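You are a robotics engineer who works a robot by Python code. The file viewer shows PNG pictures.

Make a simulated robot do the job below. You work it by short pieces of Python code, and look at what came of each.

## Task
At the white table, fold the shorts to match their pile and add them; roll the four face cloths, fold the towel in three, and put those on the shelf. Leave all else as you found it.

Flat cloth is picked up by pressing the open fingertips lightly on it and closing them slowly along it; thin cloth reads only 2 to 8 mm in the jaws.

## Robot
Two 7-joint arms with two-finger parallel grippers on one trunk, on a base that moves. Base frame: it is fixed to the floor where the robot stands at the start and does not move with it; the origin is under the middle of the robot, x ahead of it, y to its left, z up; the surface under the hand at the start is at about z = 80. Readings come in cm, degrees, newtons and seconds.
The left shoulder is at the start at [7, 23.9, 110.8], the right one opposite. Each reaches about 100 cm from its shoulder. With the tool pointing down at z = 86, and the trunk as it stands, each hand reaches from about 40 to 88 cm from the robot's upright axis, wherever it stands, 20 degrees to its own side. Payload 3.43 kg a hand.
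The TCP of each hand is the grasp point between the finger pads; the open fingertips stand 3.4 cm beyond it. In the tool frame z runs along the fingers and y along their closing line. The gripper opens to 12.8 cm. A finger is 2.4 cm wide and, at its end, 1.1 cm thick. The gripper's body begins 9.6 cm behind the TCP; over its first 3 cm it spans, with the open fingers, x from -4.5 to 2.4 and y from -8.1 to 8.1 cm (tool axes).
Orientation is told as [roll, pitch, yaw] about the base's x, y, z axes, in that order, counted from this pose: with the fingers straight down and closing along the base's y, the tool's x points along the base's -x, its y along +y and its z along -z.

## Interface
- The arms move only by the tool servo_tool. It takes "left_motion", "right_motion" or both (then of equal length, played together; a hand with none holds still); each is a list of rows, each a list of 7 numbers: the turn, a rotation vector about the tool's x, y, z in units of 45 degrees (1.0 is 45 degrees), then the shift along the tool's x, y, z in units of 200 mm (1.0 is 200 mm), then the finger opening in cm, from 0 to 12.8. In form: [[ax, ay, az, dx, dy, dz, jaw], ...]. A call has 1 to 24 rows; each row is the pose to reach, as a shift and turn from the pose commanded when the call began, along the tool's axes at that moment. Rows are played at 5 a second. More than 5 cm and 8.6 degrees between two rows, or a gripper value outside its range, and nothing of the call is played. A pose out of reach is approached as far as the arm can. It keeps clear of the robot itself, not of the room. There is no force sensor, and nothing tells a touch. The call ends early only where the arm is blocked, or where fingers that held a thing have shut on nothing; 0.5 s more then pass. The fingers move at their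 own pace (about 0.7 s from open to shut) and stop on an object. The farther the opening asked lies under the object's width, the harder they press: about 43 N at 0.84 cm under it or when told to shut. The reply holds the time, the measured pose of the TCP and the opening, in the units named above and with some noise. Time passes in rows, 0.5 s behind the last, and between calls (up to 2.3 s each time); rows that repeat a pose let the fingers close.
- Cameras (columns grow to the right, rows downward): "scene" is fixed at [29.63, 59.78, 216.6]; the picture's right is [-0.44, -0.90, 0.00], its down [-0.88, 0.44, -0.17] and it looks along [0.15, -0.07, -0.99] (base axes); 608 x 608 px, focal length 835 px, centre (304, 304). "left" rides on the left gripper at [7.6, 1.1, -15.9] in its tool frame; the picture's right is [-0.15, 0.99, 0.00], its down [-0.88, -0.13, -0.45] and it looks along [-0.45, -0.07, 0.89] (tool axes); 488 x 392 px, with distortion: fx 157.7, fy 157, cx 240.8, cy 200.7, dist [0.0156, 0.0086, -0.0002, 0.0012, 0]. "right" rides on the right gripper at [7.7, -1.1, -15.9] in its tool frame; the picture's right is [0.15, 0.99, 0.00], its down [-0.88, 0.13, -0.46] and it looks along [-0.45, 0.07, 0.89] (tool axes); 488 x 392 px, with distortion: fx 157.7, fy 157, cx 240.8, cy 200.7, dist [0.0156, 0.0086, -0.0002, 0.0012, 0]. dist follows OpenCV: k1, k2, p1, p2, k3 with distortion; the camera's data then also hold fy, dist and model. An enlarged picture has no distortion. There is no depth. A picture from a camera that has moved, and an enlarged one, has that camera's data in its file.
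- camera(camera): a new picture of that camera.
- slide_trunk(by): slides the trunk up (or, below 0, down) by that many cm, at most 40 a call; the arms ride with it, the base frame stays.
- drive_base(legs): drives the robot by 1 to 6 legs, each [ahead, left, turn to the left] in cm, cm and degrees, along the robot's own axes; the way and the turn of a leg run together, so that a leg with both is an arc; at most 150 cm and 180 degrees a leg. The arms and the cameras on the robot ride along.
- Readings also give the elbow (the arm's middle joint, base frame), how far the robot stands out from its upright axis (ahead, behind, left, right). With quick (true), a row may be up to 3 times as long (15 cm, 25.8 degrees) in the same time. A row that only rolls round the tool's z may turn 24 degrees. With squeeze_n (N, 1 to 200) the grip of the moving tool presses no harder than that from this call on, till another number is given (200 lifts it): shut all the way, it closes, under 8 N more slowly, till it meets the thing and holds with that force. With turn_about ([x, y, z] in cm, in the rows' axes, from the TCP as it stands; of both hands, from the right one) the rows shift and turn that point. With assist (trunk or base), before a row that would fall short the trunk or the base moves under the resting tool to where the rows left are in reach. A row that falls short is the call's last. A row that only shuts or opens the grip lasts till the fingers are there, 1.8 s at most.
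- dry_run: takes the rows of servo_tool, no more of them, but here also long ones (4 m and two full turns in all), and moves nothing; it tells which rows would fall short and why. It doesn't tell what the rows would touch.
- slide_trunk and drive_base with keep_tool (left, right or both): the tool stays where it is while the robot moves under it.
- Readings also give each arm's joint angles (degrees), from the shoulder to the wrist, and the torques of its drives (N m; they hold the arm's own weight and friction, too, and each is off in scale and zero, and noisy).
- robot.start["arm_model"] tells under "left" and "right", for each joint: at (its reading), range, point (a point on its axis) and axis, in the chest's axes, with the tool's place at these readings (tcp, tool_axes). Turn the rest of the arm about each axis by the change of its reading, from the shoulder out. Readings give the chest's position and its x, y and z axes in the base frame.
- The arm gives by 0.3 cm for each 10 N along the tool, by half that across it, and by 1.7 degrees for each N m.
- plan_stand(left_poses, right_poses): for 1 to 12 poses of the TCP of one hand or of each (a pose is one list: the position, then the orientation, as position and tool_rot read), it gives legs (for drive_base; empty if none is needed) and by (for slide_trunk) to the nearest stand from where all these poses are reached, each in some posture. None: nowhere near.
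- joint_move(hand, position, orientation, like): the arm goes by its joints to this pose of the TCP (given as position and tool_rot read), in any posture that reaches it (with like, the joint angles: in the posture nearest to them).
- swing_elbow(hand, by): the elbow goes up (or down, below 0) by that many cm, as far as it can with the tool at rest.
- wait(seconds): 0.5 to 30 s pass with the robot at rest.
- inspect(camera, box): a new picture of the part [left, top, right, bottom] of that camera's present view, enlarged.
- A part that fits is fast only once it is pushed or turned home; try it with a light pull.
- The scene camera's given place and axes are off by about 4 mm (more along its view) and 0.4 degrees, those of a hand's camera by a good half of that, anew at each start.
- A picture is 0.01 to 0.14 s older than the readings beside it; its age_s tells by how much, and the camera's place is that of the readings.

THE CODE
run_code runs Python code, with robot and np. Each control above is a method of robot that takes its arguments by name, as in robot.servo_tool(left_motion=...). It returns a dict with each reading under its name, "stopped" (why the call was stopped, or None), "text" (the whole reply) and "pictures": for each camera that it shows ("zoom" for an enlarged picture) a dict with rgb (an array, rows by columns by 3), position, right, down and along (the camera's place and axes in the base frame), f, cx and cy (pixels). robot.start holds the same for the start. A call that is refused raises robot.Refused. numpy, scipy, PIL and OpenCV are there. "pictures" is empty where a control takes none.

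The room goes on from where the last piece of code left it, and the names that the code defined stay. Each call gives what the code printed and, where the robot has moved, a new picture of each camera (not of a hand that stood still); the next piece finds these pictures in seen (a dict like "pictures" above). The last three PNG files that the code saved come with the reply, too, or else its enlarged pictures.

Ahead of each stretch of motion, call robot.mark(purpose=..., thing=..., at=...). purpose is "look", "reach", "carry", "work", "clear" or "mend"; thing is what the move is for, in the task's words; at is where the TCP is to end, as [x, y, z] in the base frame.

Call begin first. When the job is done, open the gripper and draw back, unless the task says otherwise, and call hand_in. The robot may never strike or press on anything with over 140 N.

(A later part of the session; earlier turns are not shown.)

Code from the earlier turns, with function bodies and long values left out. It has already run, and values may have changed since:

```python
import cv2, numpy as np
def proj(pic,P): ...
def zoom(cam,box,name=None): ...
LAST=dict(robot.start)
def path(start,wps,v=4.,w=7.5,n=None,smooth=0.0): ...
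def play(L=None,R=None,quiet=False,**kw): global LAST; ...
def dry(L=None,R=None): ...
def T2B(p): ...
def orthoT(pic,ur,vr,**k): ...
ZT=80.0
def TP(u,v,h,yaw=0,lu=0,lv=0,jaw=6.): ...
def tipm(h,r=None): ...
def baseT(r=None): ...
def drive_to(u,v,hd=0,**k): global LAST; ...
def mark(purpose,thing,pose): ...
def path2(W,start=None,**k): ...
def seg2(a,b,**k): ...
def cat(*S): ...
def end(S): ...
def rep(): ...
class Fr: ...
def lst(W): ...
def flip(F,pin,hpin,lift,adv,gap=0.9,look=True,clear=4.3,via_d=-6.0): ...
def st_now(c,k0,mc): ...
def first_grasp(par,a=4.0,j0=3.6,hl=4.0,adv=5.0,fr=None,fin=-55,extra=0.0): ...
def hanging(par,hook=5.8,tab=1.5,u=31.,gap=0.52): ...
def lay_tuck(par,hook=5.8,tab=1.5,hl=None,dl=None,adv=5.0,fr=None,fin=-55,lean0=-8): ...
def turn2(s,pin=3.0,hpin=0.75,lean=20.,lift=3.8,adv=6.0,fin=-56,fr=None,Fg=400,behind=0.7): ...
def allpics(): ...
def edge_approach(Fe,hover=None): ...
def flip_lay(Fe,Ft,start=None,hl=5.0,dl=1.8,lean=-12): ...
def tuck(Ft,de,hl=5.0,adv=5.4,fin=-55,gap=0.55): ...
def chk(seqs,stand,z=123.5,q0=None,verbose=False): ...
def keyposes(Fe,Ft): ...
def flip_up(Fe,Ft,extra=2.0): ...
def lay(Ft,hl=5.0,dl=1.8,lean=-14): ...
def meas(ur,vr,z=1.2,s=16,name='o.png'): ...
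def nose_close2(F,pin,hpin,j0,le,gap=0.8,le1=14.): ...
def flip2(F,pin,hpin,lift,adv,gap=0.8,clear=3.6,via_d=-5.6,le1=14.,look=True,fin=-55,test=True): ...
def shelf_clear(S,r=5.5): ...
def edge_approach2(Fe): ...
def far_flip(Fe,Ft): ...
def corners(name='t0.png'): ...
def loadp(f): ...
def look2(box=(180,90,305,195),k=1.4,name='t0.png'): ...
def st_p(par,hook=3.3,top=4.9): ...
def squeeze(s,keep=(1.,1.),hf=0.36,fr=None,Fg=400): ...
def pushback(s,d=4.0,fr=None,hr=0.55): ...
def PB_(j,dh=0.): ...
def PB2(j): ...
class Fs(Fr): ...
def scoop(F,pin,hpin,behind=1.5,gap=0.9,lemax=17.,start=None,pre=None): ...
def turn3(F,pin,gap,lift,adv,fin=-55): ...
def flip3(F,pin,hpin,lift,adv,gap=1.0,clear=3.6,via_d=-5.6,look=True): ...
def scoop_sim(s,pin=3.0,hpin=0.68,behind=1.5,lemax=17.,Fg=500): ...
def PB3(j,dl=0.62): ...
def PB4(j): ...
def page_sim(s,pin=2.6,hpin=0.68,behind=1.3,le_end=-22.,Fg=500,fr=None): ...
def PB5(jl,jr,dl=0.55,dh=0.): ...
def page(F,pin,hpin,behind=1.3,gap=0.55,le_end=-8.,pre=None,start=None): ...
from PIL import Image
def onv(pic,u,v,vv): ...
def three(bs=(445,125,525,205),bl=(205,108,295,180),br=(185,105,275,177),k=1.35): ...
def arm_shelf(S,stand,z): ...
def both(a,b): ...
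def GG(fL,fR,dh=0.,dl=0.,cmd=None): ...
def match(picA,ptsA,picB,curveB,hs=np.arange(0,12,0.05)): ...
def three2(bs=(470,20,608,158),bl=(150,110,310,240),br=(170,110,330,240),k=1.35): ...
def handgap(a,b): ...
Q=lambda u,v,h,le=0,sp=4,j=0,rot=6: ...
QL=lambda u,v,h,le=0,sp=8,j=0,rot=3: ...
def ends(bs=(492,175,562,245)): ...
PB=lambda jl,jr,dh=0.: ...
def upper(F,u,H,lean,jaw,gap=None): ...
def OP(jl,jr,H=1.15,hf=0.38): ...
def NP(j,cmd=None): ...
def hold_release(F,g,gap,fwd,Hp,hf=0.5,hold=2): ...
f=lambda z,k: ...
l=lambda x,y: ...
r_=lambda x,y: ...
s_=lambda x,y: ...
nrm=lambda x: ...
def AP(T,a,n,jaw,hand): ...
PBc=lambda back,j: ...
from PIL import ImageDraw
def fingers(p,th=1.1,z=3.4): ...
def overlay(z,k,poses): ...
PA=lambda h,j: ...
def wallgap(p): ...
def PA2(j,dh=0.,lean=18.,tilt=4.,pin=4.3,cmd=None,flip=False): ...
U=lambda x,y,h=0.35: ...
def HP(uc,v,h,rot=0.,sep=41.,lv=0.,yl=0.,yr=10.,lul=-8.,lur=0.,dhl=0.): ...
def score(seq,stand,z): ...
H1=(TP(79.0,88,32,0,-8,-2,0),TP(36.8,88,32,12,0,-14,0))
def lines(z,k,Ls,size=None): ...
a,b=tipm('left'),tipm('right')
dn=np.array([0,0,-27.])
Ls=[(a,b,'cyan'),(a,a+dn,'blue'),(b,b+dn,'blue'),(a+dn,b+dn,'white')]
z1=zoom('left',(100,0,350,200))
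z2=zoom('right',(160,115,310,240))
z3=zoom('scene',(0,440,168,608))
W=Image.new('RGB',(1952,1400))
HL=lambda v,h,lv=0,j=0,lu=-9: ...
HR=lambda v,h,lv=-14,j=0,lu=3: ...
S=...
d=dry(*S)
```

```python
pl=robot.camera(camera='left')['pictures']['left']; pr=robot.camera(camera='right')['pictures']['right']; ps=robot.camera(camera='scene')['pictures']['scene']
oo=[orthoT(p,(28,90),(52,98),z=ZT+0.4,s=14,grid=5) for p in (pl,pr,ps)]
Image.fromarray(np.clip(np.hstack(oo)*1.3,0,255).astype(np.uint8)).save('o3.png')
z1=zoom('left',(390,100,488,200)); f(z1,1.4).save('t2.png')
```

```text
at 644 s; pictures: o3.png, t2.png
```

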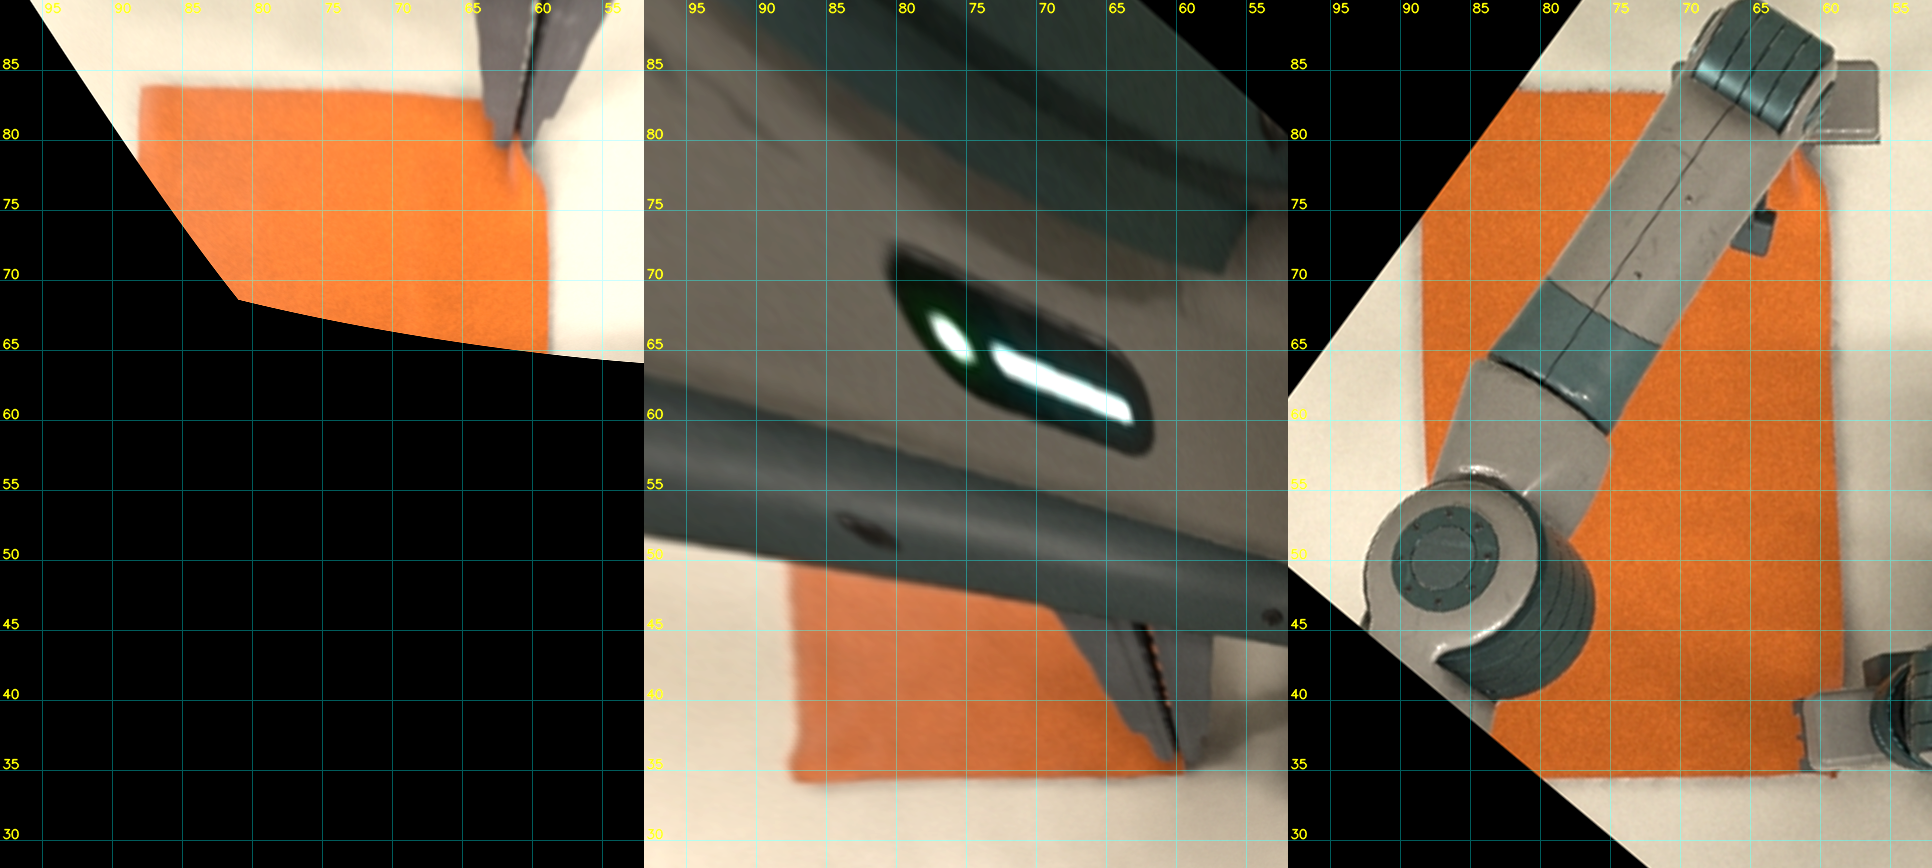

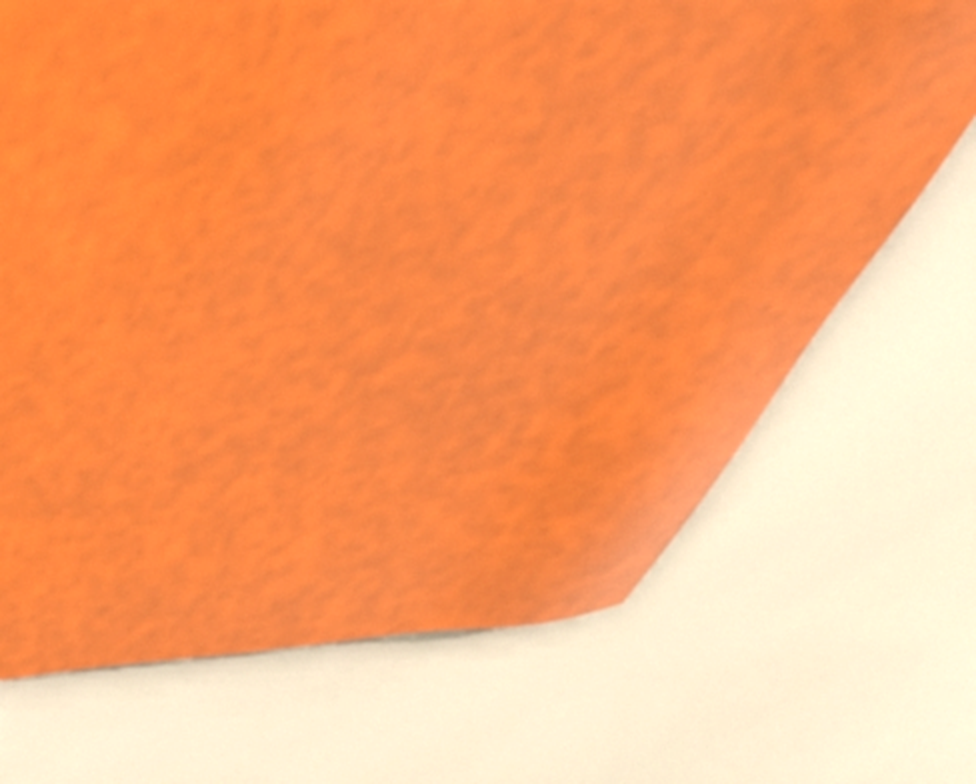

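```python
L=[HL(61.7-(j-0.4)/2,h,0,j) for j,h in ((1.3,0.66),(2.2,0.6),(3.1,0.58),(4.0,0.58),(4.6,0.7),(4.6,2.2))]
R=[HR(59.8,1.4,-22,1.6,8),HR(59.3,1.6,-22,2.6,8),HR(58.3,2.2,-22,3.0,8),HR(57.6,3.4,-20,3.2,7),HR(57.6,5.0,-17,3.4,6),HR(58,6.5,-14,3.6,5)]
Ff=Fs(83.6,73.2,0,half=10.5,splay=6.)
L+=path(L[-1],[TP(78,68,8,-25,-8,2,4.2),Ff.P(-8,8,-8,3.9)[0]],v=3.5,w=8,smooth=2)
R+=path(R[-1],[Ff.P(-12,8,-8,3.9)[1]],n=len(L)-6)
d=dry(L,R); hg=min(handgap(a,b) for a,b in zip(L,R)); print(d['text'][:300],hg,len(L))
if 'short' not in d['text'] and hg>2:
    mark('clear','towel',L[-1]); play(L,R); rep()
```

```text
left hand would fall short: row 1, 2, 3, 4, 5, 6 (row 1: the arm is stretched; short by 0.6 cm and 0.0 degrees; another posture of the arm reaches the last pose; with assist the robot looks for a place from which the rows are in reach)
left hand would fall short: row 1, 2, 3, 4, 5, 6 (row 1: the arm is stretched; short by 0.6 cm and 0.0 degrees; another posture of the arm reaches the last pose; with assist the robot looks for a place from which the rows are in reach) 9.1 19
at 644 s; pictures: scene
```

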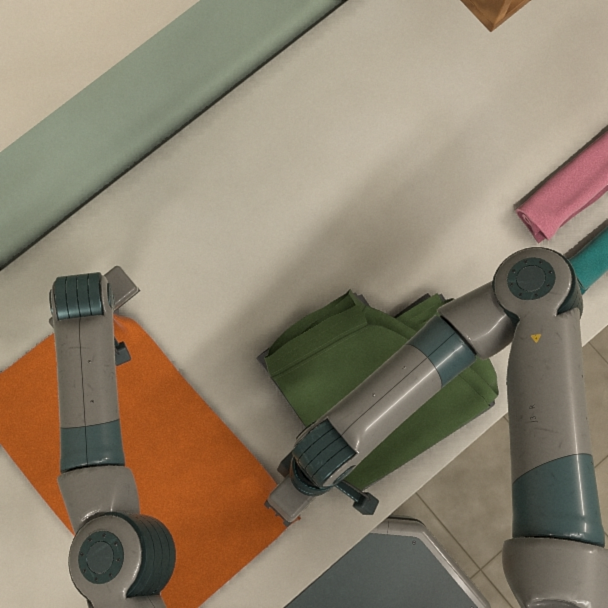

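```python
L=[HL(61.7-(j-0.4)/2,h,0,j,lu=lu) for j,h,lu in ((1.3,0.72,-11.5),(2.2,0.68,-13),(3.1,0.68,-14),(4.0,0.68,-14.5),(4.6,0.8,-15),(4.6,2.3,-15))]
L+=path(L[-1],[TP(78,68,8,-25,-10,2,4.2),Ff.P(-8,8,-8,3.9)[0]],v=3.5,w=8,smooth=2)
R=R[:6]; R+=path(R[-1],[Ff.P(-12,8,-8,3.9)[1]],n=len(L)-6)
d=dry(L,R); hg=min(handgap(a,b) for a,b in zip(L,R)); print(d['text'][:300],hg,len(L))
if 'short' not in d['text'] and hg>2:
    mark('clear','towel',L[-1]); play(L,R); rep()
    pl=robot.camera(camera='left')['pictures']['left']; pr=robot.camera(camera='right')['pictures']['right']; ps=robot.camera(camera='scene')['pictures']['scene']
    oo=[orthoT(p,(28,90),(52,98),z=ZT+0.4,s=14,grid=5) for p in (pl,pr,ps)]
    Image.fromarray(np.clip(np.hstack(oo)*1.3,0,255).astype(np.uint8)).save('o3.png')
```

```text
every row is in reach
every row is in reach 9.1 19
left [53.12, 99.39, 91.37] [8.0, -6.2, -77.1] gap 4.02 err [ 0.02 -0.06  0.02] 0.3 q [79.5, 27.0, -84.9, 76.8, 78.6, -78.0, -40.5] elb [19.7, 118.0, 116.6]
right [54.38, 77.3, 91.34] [-8.0, -6.1, 104.7] gap 3.98 err [ 0.03 -0.11 -0.01] 0.2 q [87.5, 22.6, -99.6, 83.9, 84.2, -70.0, -27.7] elb [39.7, 42.8, 121.3]
t 648.4 base [-15.37, 67.95, 13.7] chest [-14.88, 67.97, 123.55] stopped None
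tips [array([75.61, 83.62,  8.02]), array([71.6 , 62.6 ,  7.99])] gaps 4.02 3.98
at 648 s; pictures: scene, right, left, o3.png
```

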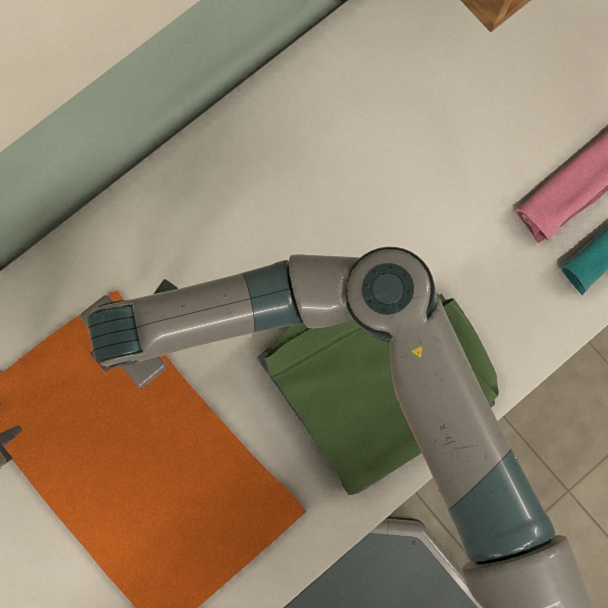

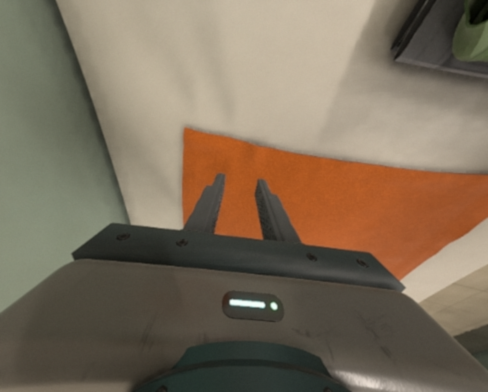

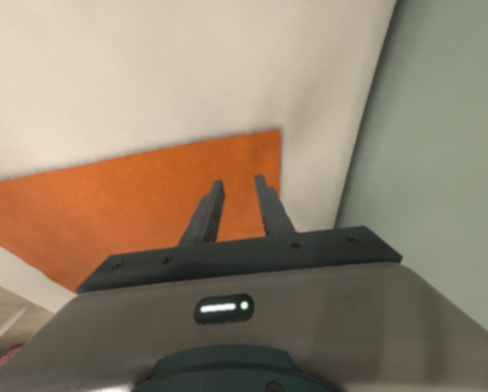

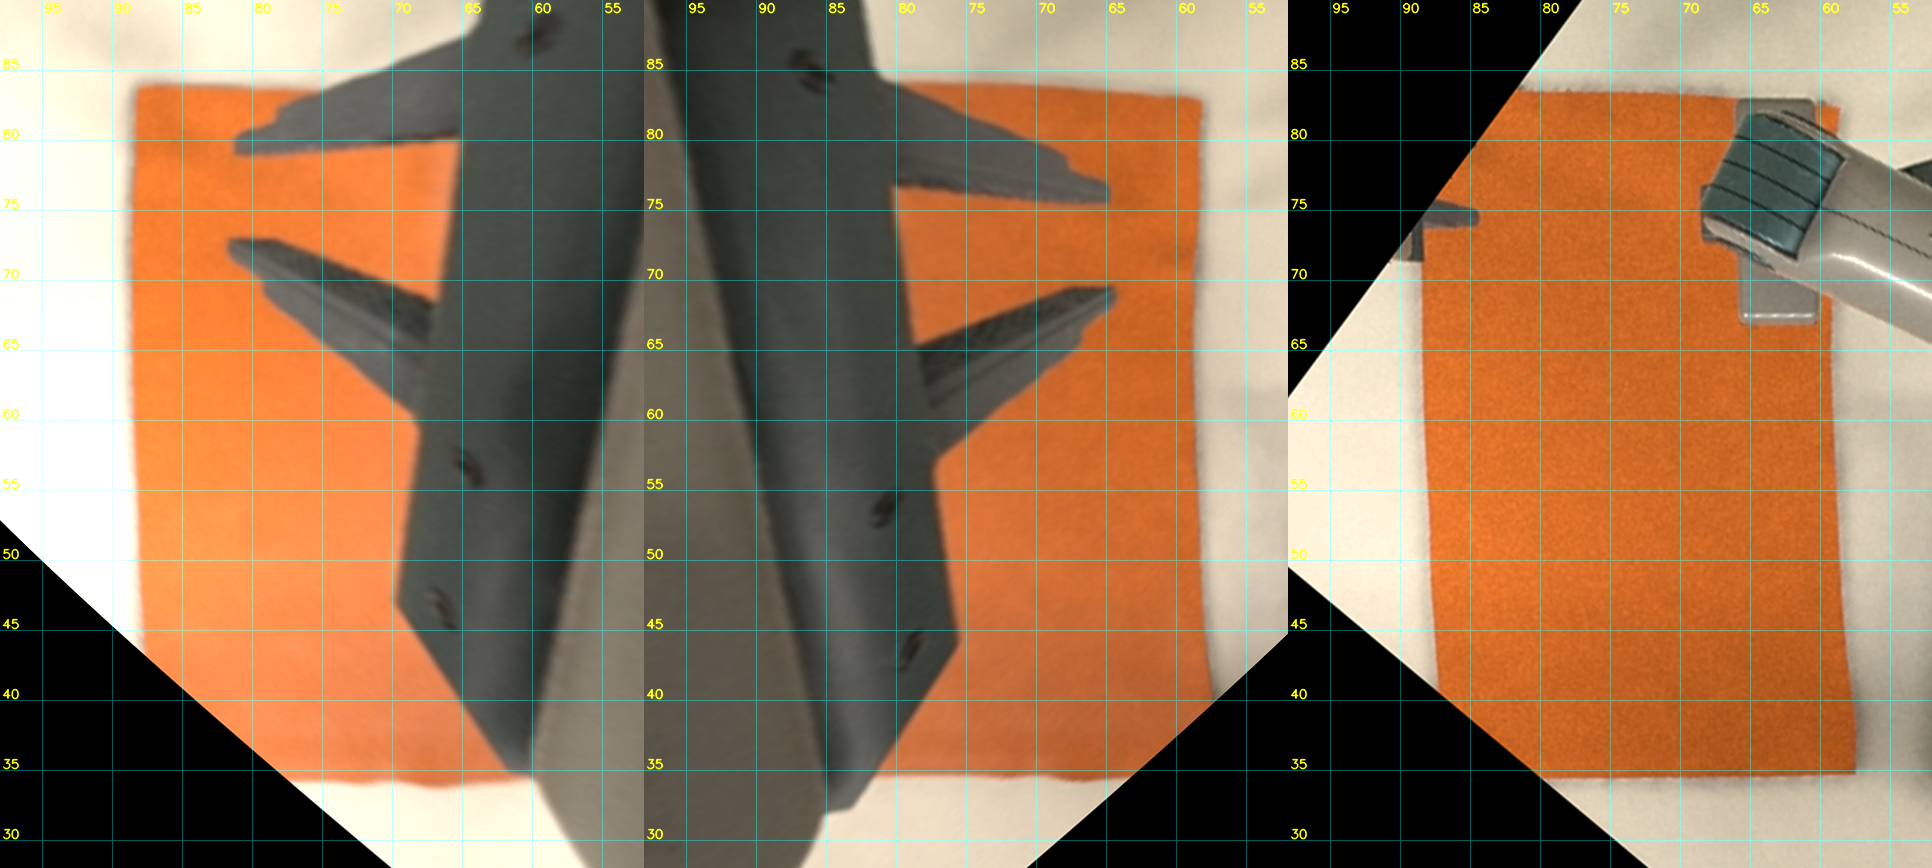

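```python
Ff=Fs(83.45,73.5,-2.3,half=11.,splay=3.)
pinT=3.4
def EP(F,j,dh=0.,cmd=None,pin=pinT,le=3.): return F.F(-pin,0.28+dh,le,j if cmd is None else cmd,gap=max(j,0.4))
mark('reach','towel',EP(Ff,4.0)[0]); b=baseT(); drive_to(b[0]+4.2,b[1]+0.5,0)
A=path2([EP(Ff,4.0,2.5,le=0),EP(Ff,4.0,0.8)],v=2.0,smooth=0.8); A=cat(A,seg2(end(A),EP(Ff,4.0),n=2))
B=lst([EP(Ff,j) for j in (3.45,2.9,2.35,1.8,1.3,0.65)]+[EP(Ff,0.4,cmd=0)]*3)
S=cat(A,B); d=dry(*S); print(d['text'][:300],min(wallgap(p) for p in S[0]))
if 'short' not in d['text']:
    play(*S,quiet=True,squeeze_n=35); rep(); look2(box=(185,110,300,205),name='t1.png',k=1.3)
```

```text
left [57.04, 100.79, 91.45] [8.2, -5.8, -77.1] gap 4.02 err [0. 0. 0.] 0.0 q [79.6, 26.9, -85.1, 77.1, 78.2, -78.2, -40.1] elb [23.7, 119.5, 116.7]
right [58.31, 78.75, 91.41] [-8.1, -6.1, 104.6] gap 3.98 err [0. 0. 0.] 0.0 q [87.5, 22.6, -99.6, 84.1, 84.1, -70.0, -27.5] elb [43.7, 44.2, 121.3]
t 650.1 base [-11.61, 69.13, 13.7] chest [-10.95, 69.43, 123.55] stopped None
baseT [ 5.1 69.9  0. ]
every row is in reach
every row is in reach 6.0
tips [array([80.79, 84.58,  0.37]), array([79.98, 62.71,  0.41])] gaps 0.43 0.45
at 653 s; pictures: scene, right, left, t1.png
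```

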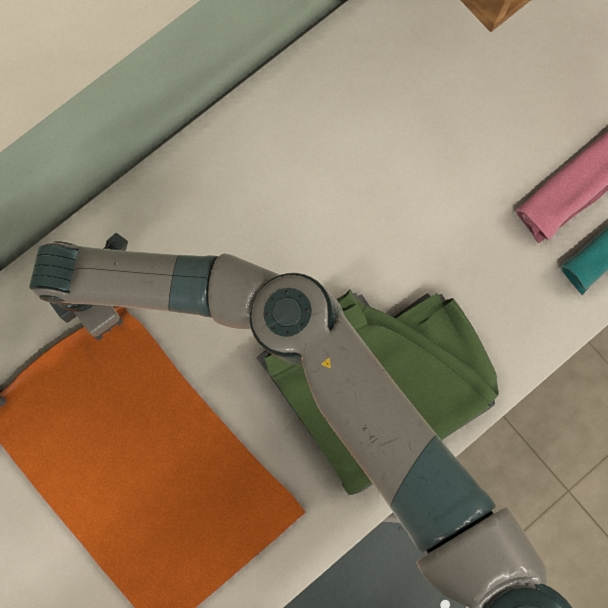

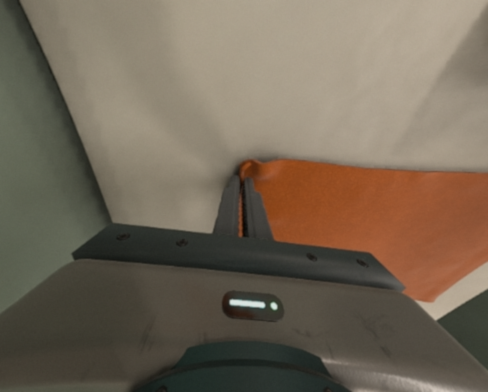

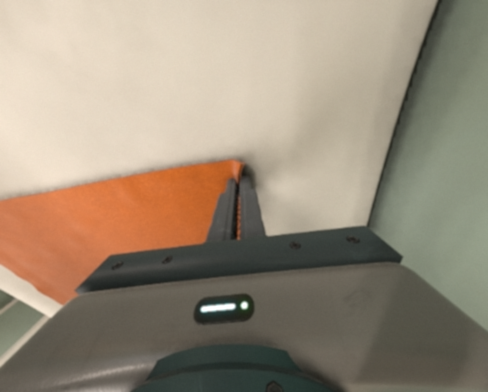

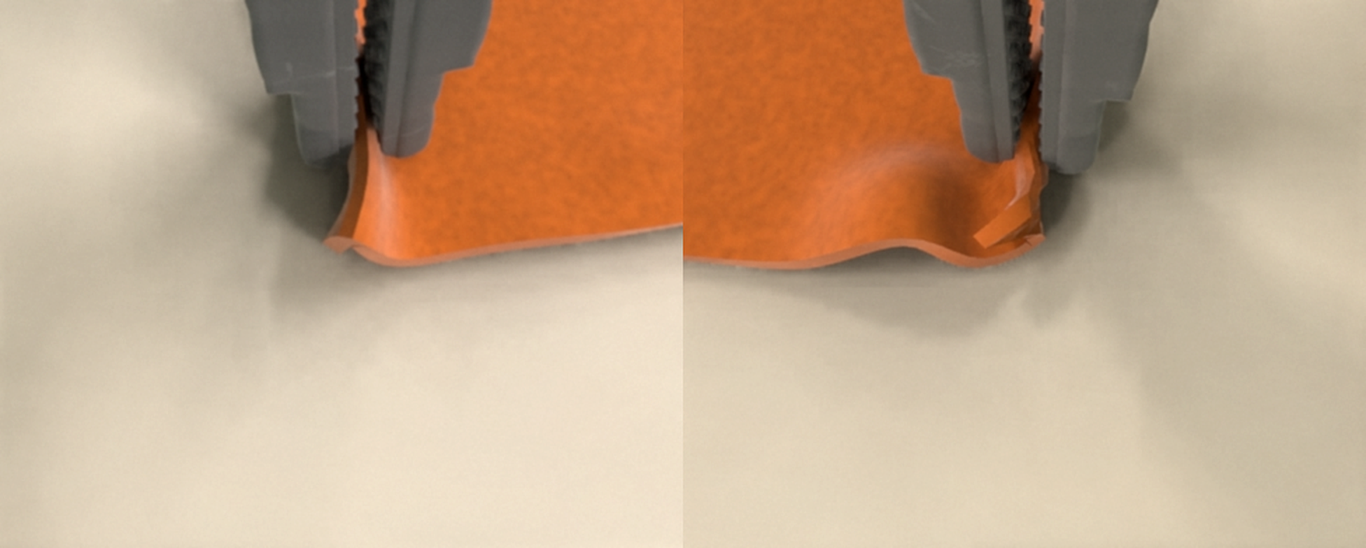

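```python
Fg=Fs(0,73.4,-1.0,half=11.,splay=4.)
Pq=lambda u,h,le,v=73.4,rot=-1.5,j=0:Fs(u,v,rot,half=11.,splay=4.).P(0,h,le,j)
S=path2([Pq(78.6,2.6,0,73.6),Pq(73.5,7,-6,73.6),Pq(67.5,10,-14,73.6),Pq(60,6.2,-28,73.4),Pq(55.3,1.7,-38,73.2,-0.8)],v=2.2,smooth=2)
d=dry(*S); print(d['text'][:300])
if 'short' not in d['text']:
    mark('work','towel',S[0][-1]); play(*S,quiet=True); rep(); look2(box=(165,110,320,225),name='t1.png',k=1.3)
    def tmap(z=0.7,ur=(28,78),name='o3.png'):
        P=[robot.camera(camera=c)['pictures'][c] for c in ('left','right')]+[zoom('scene',(0,310,320,608))]
        Image.fromarray(np.clip(np.hstack([orthoT(p,ur,(53,93),z=ZT+z,s=16,grid=5) for p in P])*1.3,0,255).astype(np.uint8)).save(name)
    tmap()
```

```text
every row is in reach
every row is in reach
tips [array([55.56, 84.2 ,  1.66]), array([55.12, 62.21,  1.72])] gaps 0.42 0.43
at 658 s; pictures: scene, right, left, t1.png, o3.png
```

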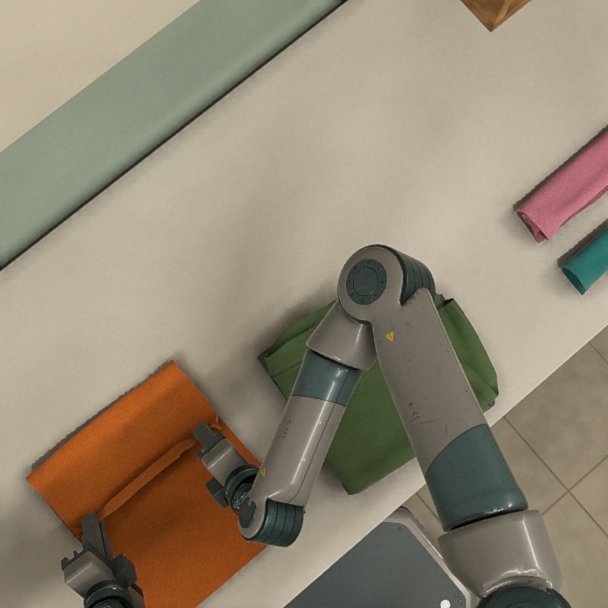

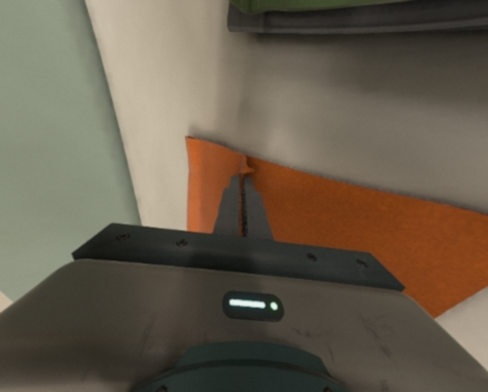

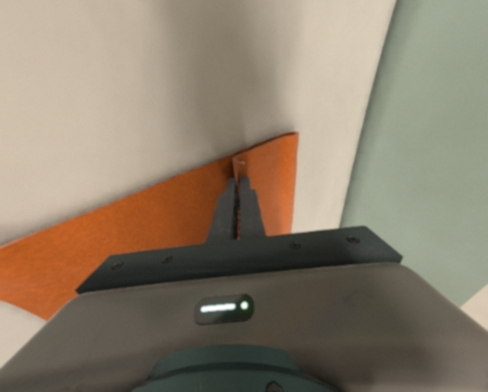

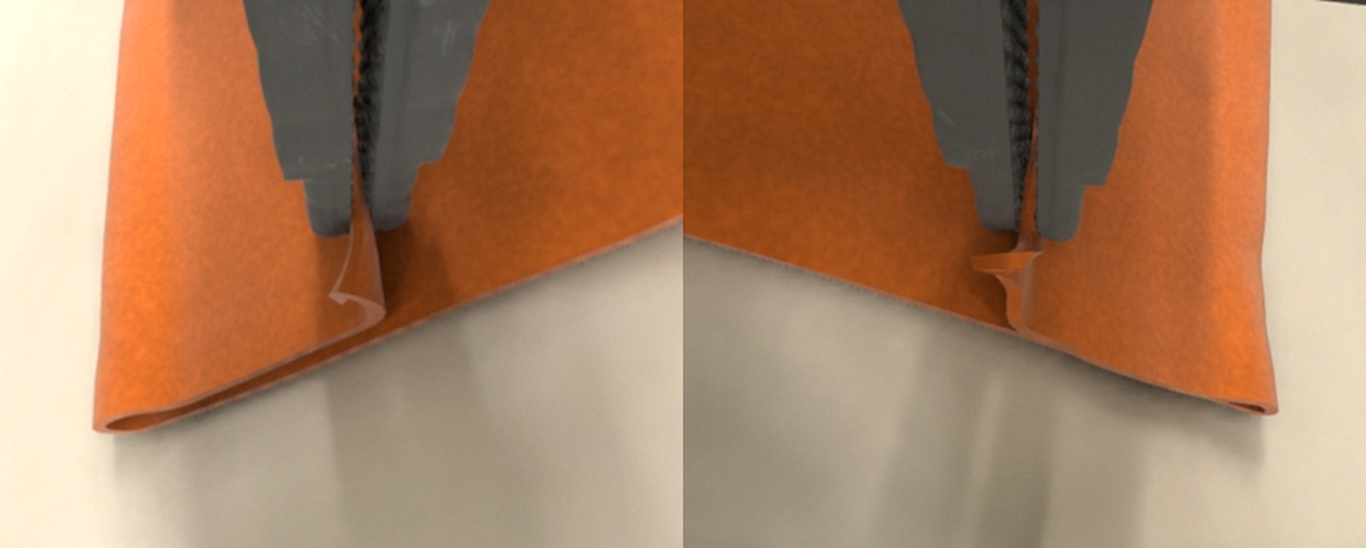

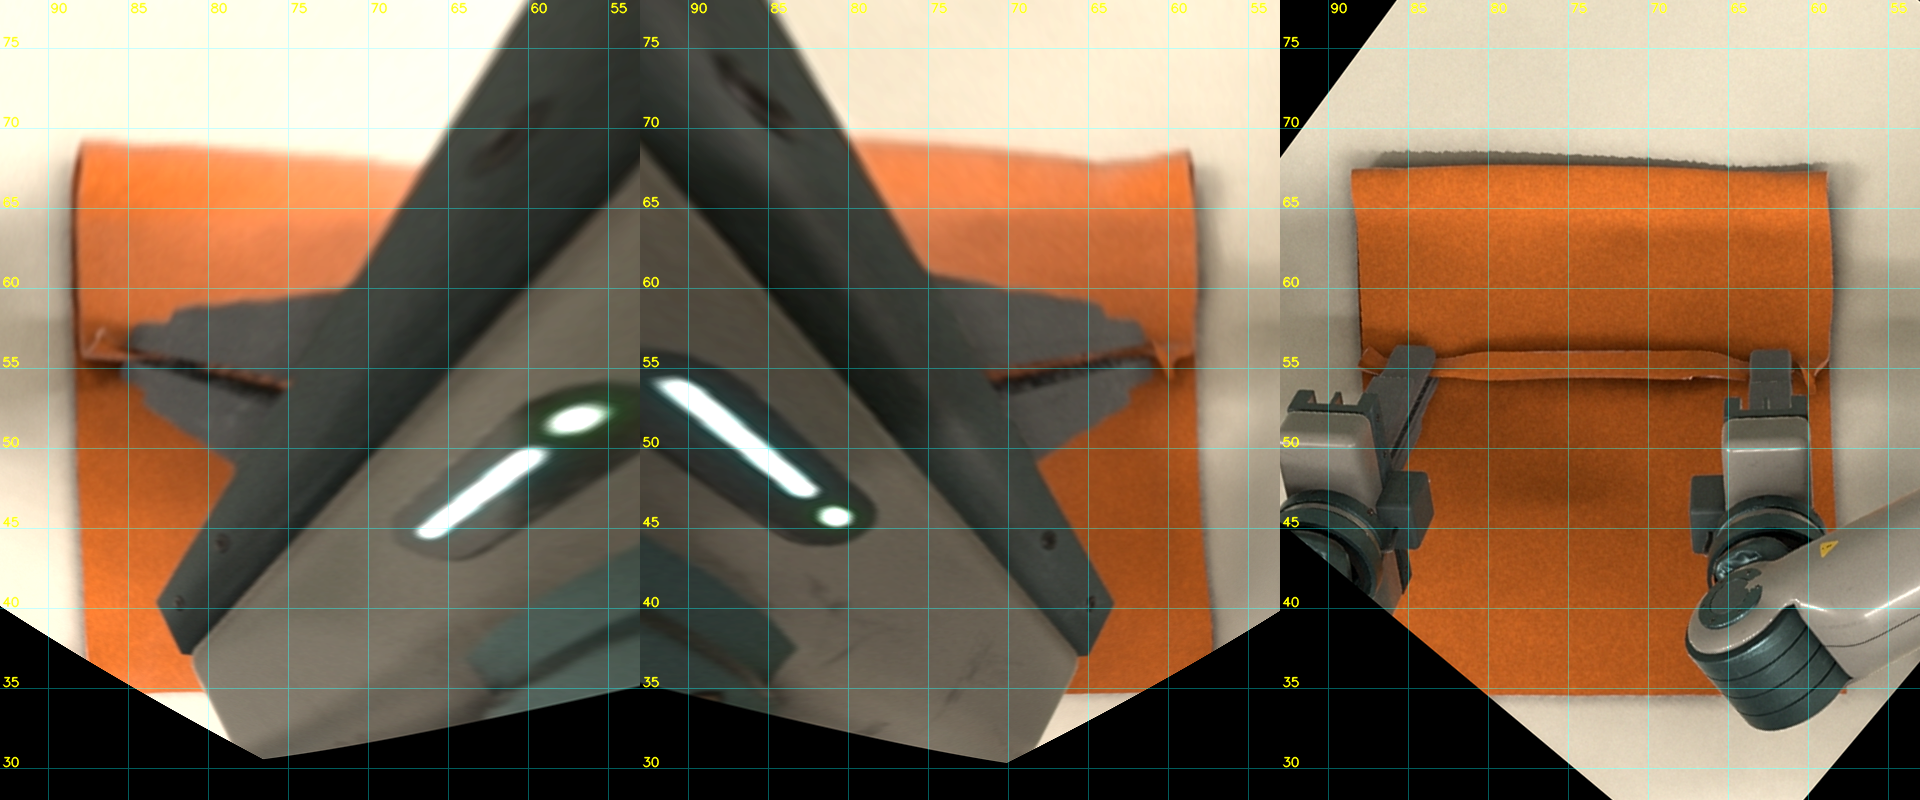

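```python
Fh=Fs(55.3,73.2,-0.8,half=11.,splay=4.)
S=lst([upper(Fh,0.3,2.2,-33,1.5),upper(Fh,-0.2,2.1,-26,2.2),upper(Fh,-1.2,1.8,-19,2.7),upper(Fh,-2.4,1.45,-12,3.1),upper(Fh,-3.8,1.3,-8,3.4)])
S=cat(S,path2([upper(Fh,-6,4,-6,3.8),upper(Fh,-7.5,8,-6,4.0)],start=end(S),v=2.2,smooth=1))
d=dry(*S); print(d['text'][:300])
if 'short' not in d['text']:
    mark('clear','towel',S[0][-1]); play(*S,quiet=True); rep(); tmap(z=0.6)
```

```text
every row is in reach
every row is in reach
tips [array([46.16, 84.36,  7.77]), array([45.72, 62.33,  7.72])] gaps 4.06 4.1
at 660 s; pictures: scene, right, left, o3.png
```

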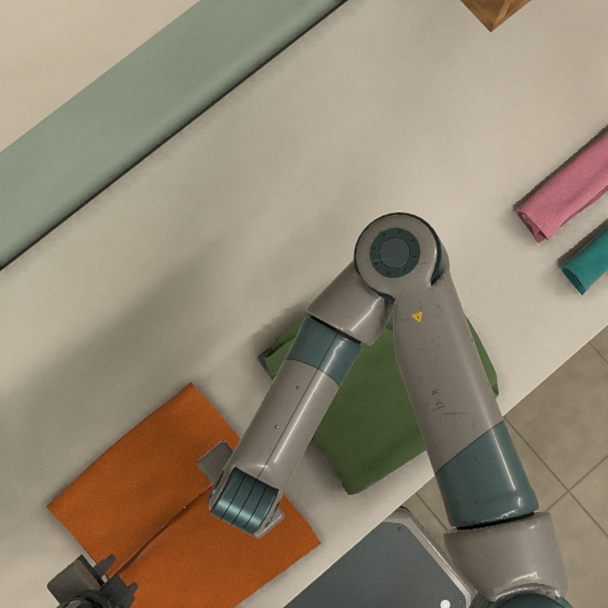

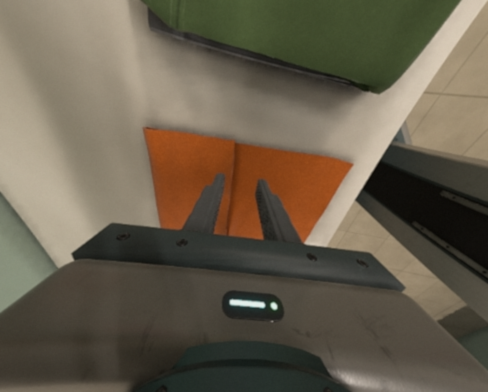

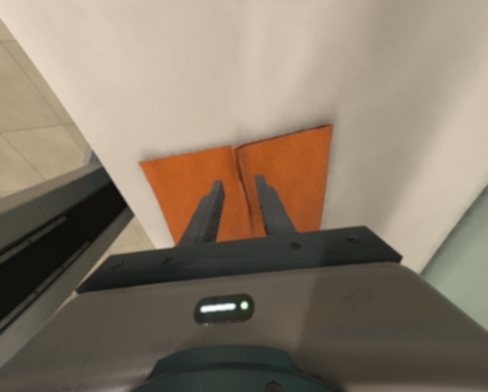

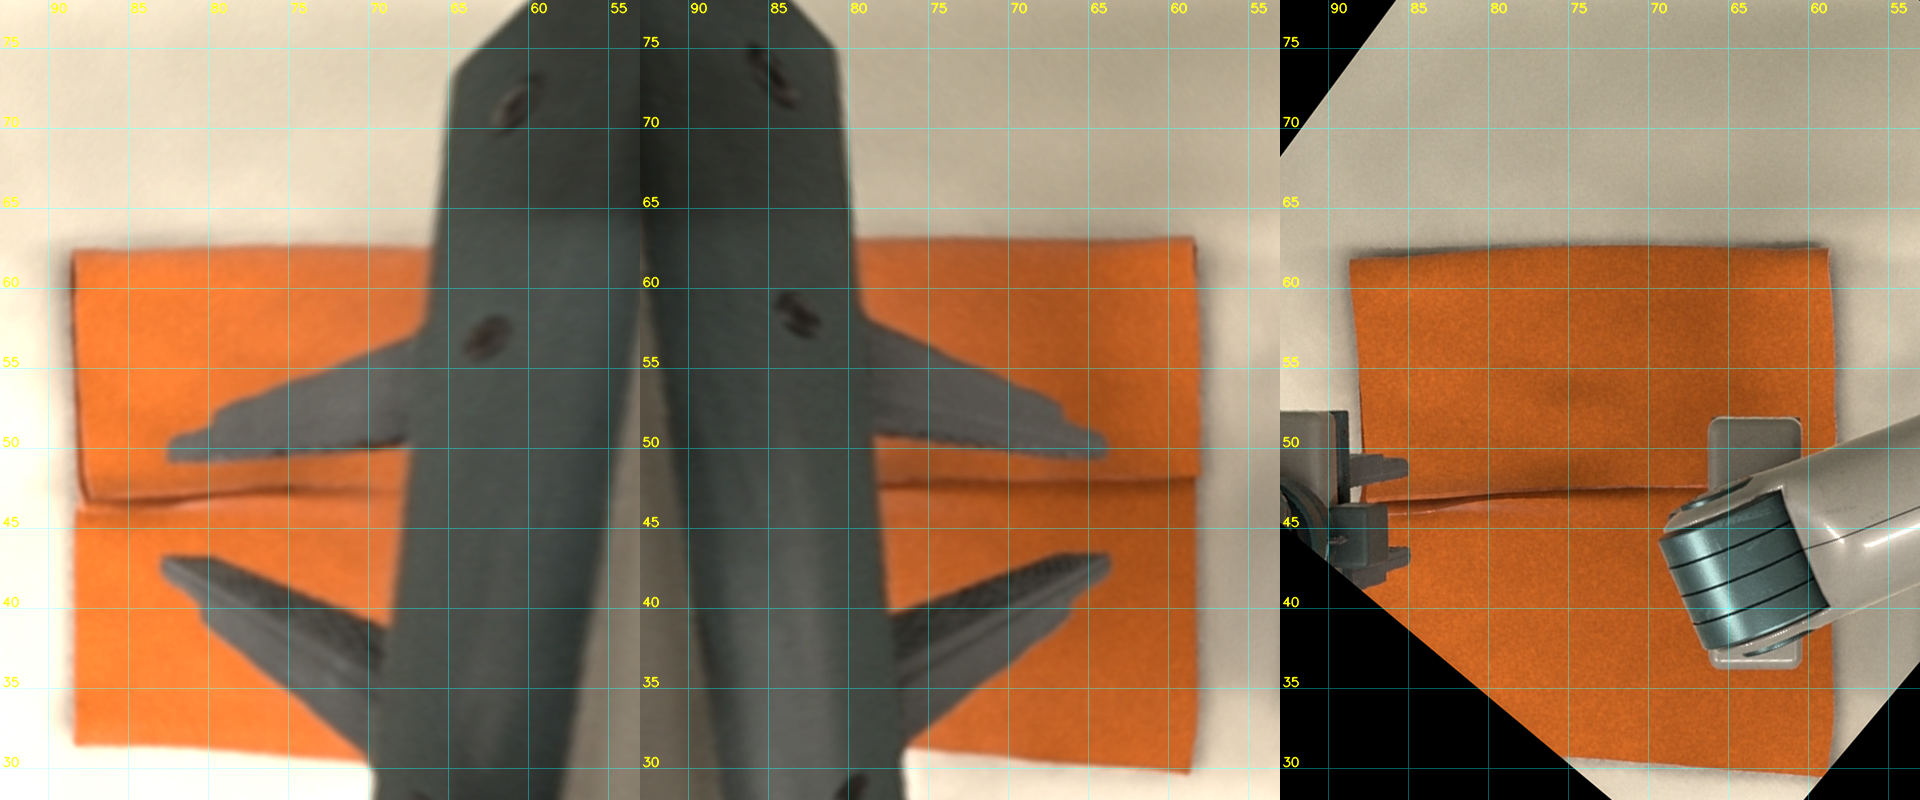

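```python
look2(box=(205,120,275,185),name='t1.png',k=1.3)
```

```text
at 660 s; pictures: t1.png
```

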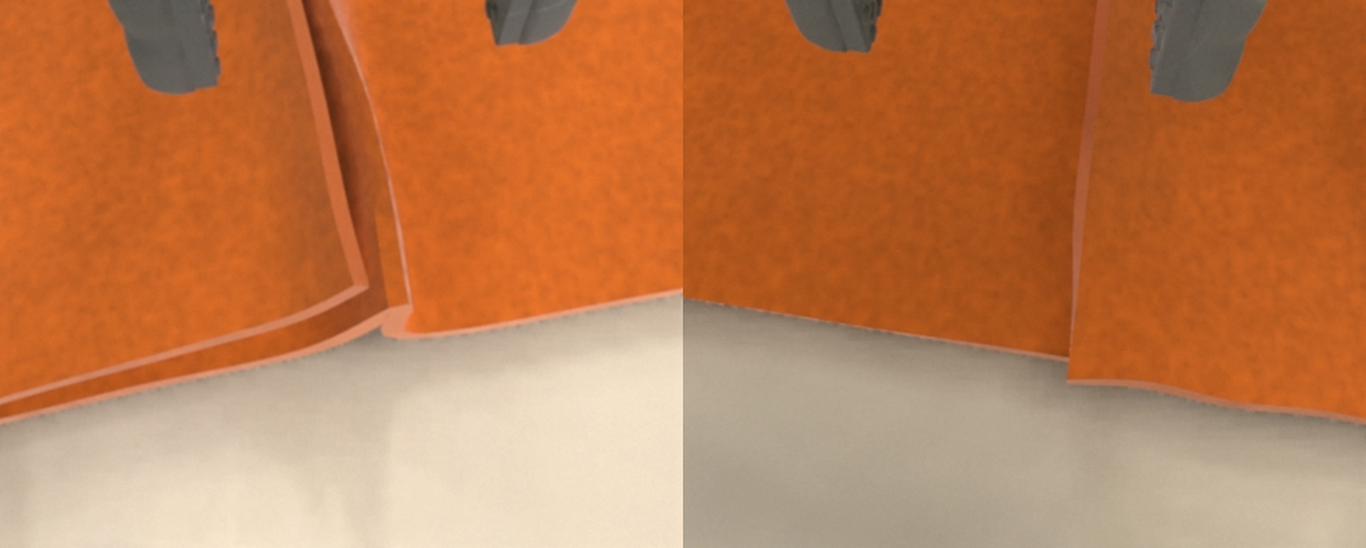

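```python
Fe=Fs(30.6,73.4,-4.0,half=11.,splay=3.)
def NE(j,dh=0.,cmd=None,pin=3.4,le=-3.): return Fe.F(pin,0.28+dh,le,j if cmd is None else cmd,which='rear',gap=max(j,0.4))
mark('reach','towel',NE(4.0)[0]); b=baseT(); drive_to(-9.5,72.5,0)
A=path2([NE(4.0,2.0)],v=2.2); d=dry(*A); print(d['text'][:200]); play(*A,quiet=True); rep()
a=zoom('left',(175,110,305,215)); b=zoom('right',(175,110,305,215))
W=Image.new('RGB',(1952,784)); W.paste(overlay(a,1.3,[(NE(4.0,0.1)[0],'cyan')]),(0,0)); W.paste(overlay(b,1.5,[(NE(4.0,0.1)[1],'cyan')]),(976,0)); W.resize((1464,588)).save('t0.png')
```

```text
left [9.75, 92.15, 91.08] [5.9, -4.1, -77.4] gap 4.06 err [0. 0. 0.] 0.0 q [72.5, 41.6, -88.5, 141.0, 67.3, -90.5, 7.6] elb [0.5, 126.3, 113.4]
right [14.66, 70.22, 91.09] [-6.0, -4.0, 103.3] gap 4.1 err [0. 0. 0.] 0.0 q [86.5, 28.6, -104.5, 138.0, 68.5, -80.2, 22.5] elb [28.3, 38.8, 120.4]
t 662.5 base [-26.04, 68.07, 13.9] chest [-25.71, 68.56, 123.57] stopped None
baseT [-9.2 72.3  0.2]
every row is in reach
every row is in reach
tips [array([32.75, 84.25,  2.2 ]), array([31.25, 62.31,  2.15])] gaps 4.06 4.1
at 664 s; pictures: scene, right, left, t0.png
```

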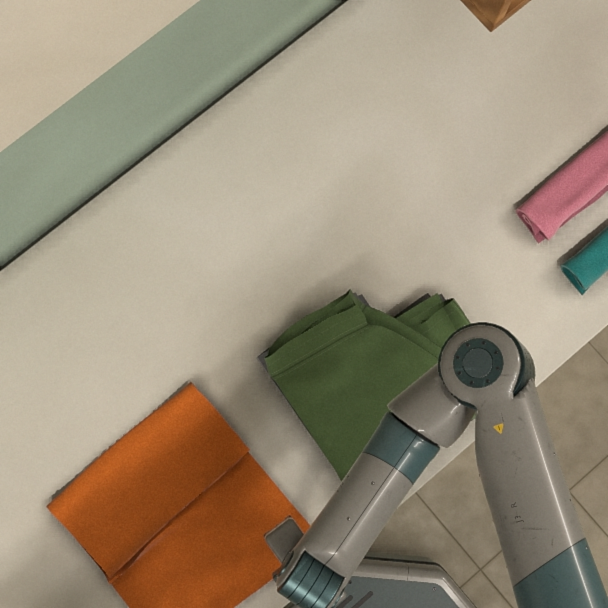

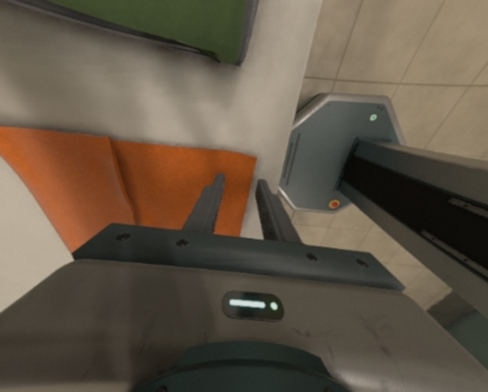

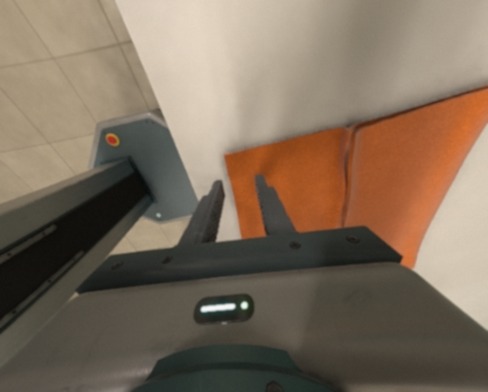

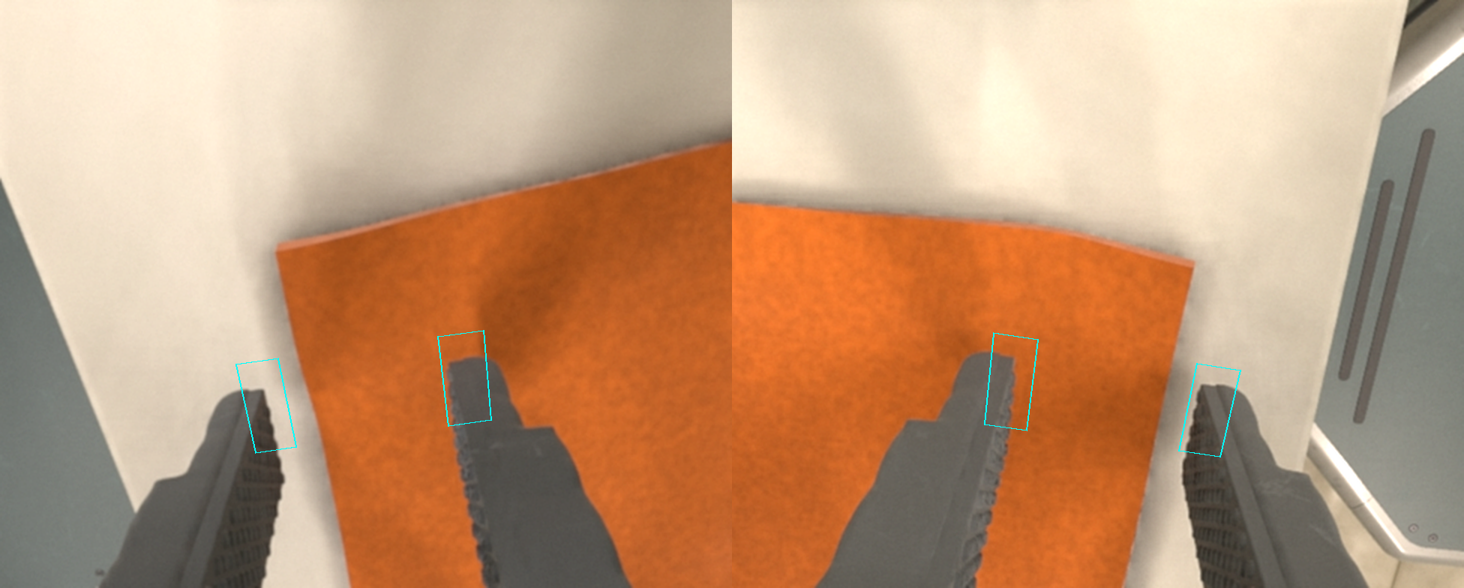

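```python
A=path2([NE(4.0,0.8)],n=1); A=cat(A,seg2(end(A),NE(4.0),n=2))
B=lst([NE(j) for j in (3.45,2.9,2.35,1.8,1.3,0.65)]+[NE(0.4,cmd=0)]*3)
play(*cat(A,B),quiet=True,squeeze_n=35); rep()
if min(LAST['left_finger_gap'],LAST['right_finger_gap'])>0.2:
    S=path2([Pq(35.0,2.8,-2,73.2,-2.5),Pq(38.5,9,0,73.2,-0.5),Pq(45.3,14.3,4,73.2,0.5)],v=2.2,smooth=2)
    d=dry(*S); print(d['text'][:200])
    if 'short' not in d['text']:
        mark('work','towel',Pq(59,2,15)[0]); play(*S,quiet=True); rep(); look2(box=(160,90,330,226),name='t1.png',k=1.3)
```

```text
tips [array([34.53, 84.14,  0.38]), array([33.  , 62.21,  0.37])] gaps 0.43 0.45
every row is in reach
every row is in reach
tips [array([45.17, 84.17, 14.36]), array([45.38, 62.18, 14.37])] gaps 0.42 0.43
at 670 s; pictures: scene, right, left, t1.png
```

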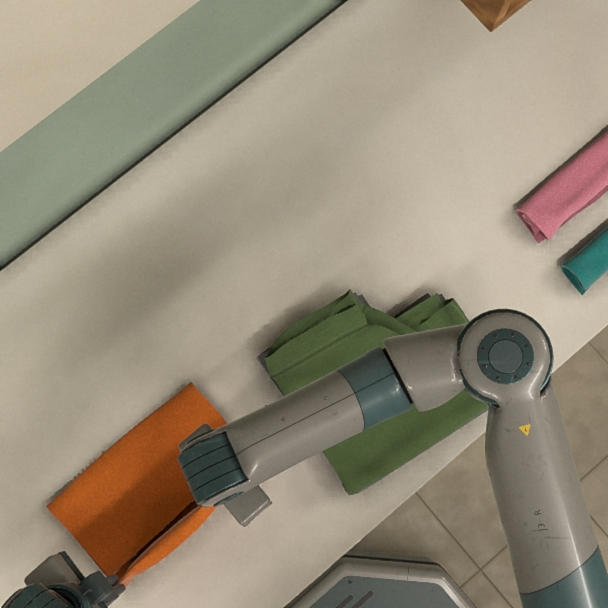

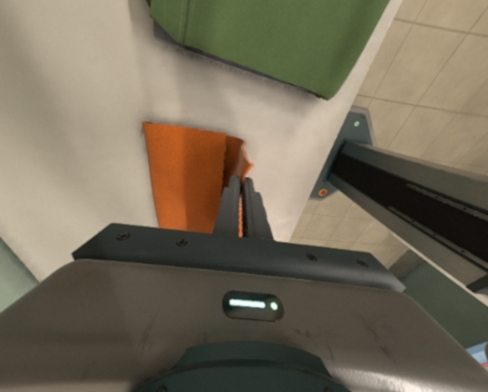

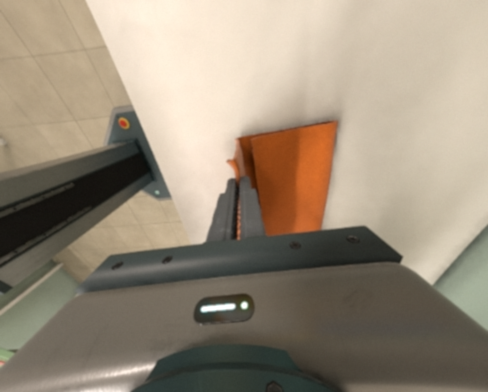

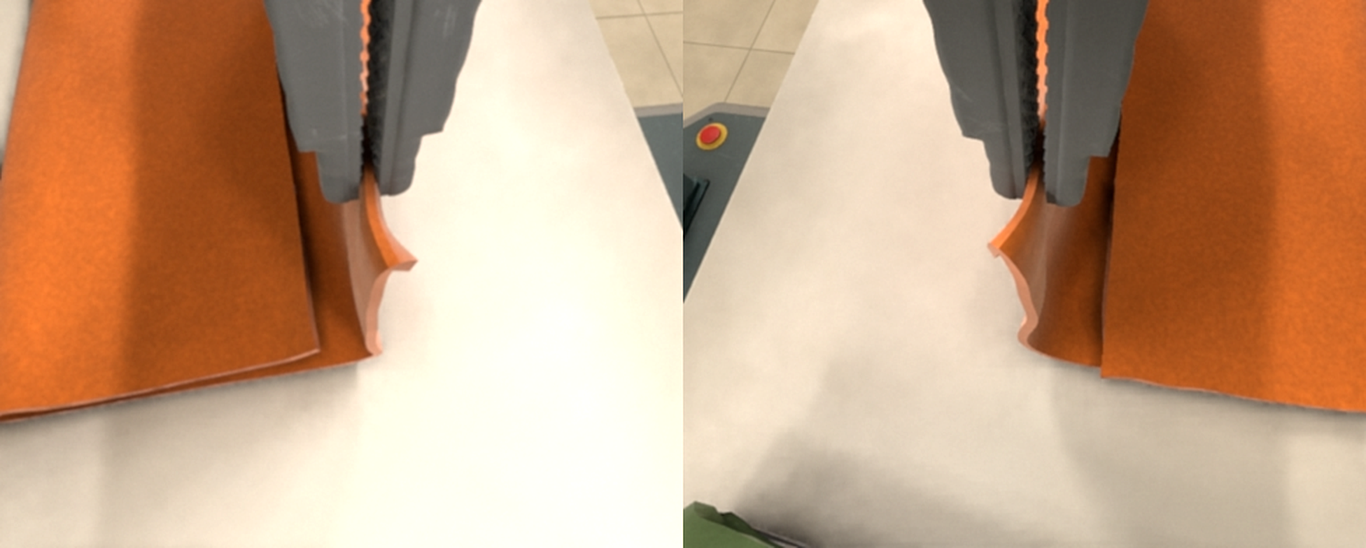

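```python
S=path2([Pq(52,9.2,11,73.4,0.7),Pq(57,4.2,17,73.5,0.9),Pq(59.1,2.2,20,73.55,0.9)],v=2.0,smooth=1.5)
d=dry(*S); print(d['text'][:200])
if 'short' not in d['text']:
    play(*S,quiet=True); rep(); look2(box=(165,110,320,225),name='t1.png',k=1.3); tmap(z=1.0,ur=(38,70))
```

```text
every row is in reach
every row is in reach
tips [array([58.93, 84.52,  2.26]), array([59.32, 62.58,  2.16])] gaps 0.42 0.43
at 673 s; pictures: scene, right, left, t1.png, o3.png
```

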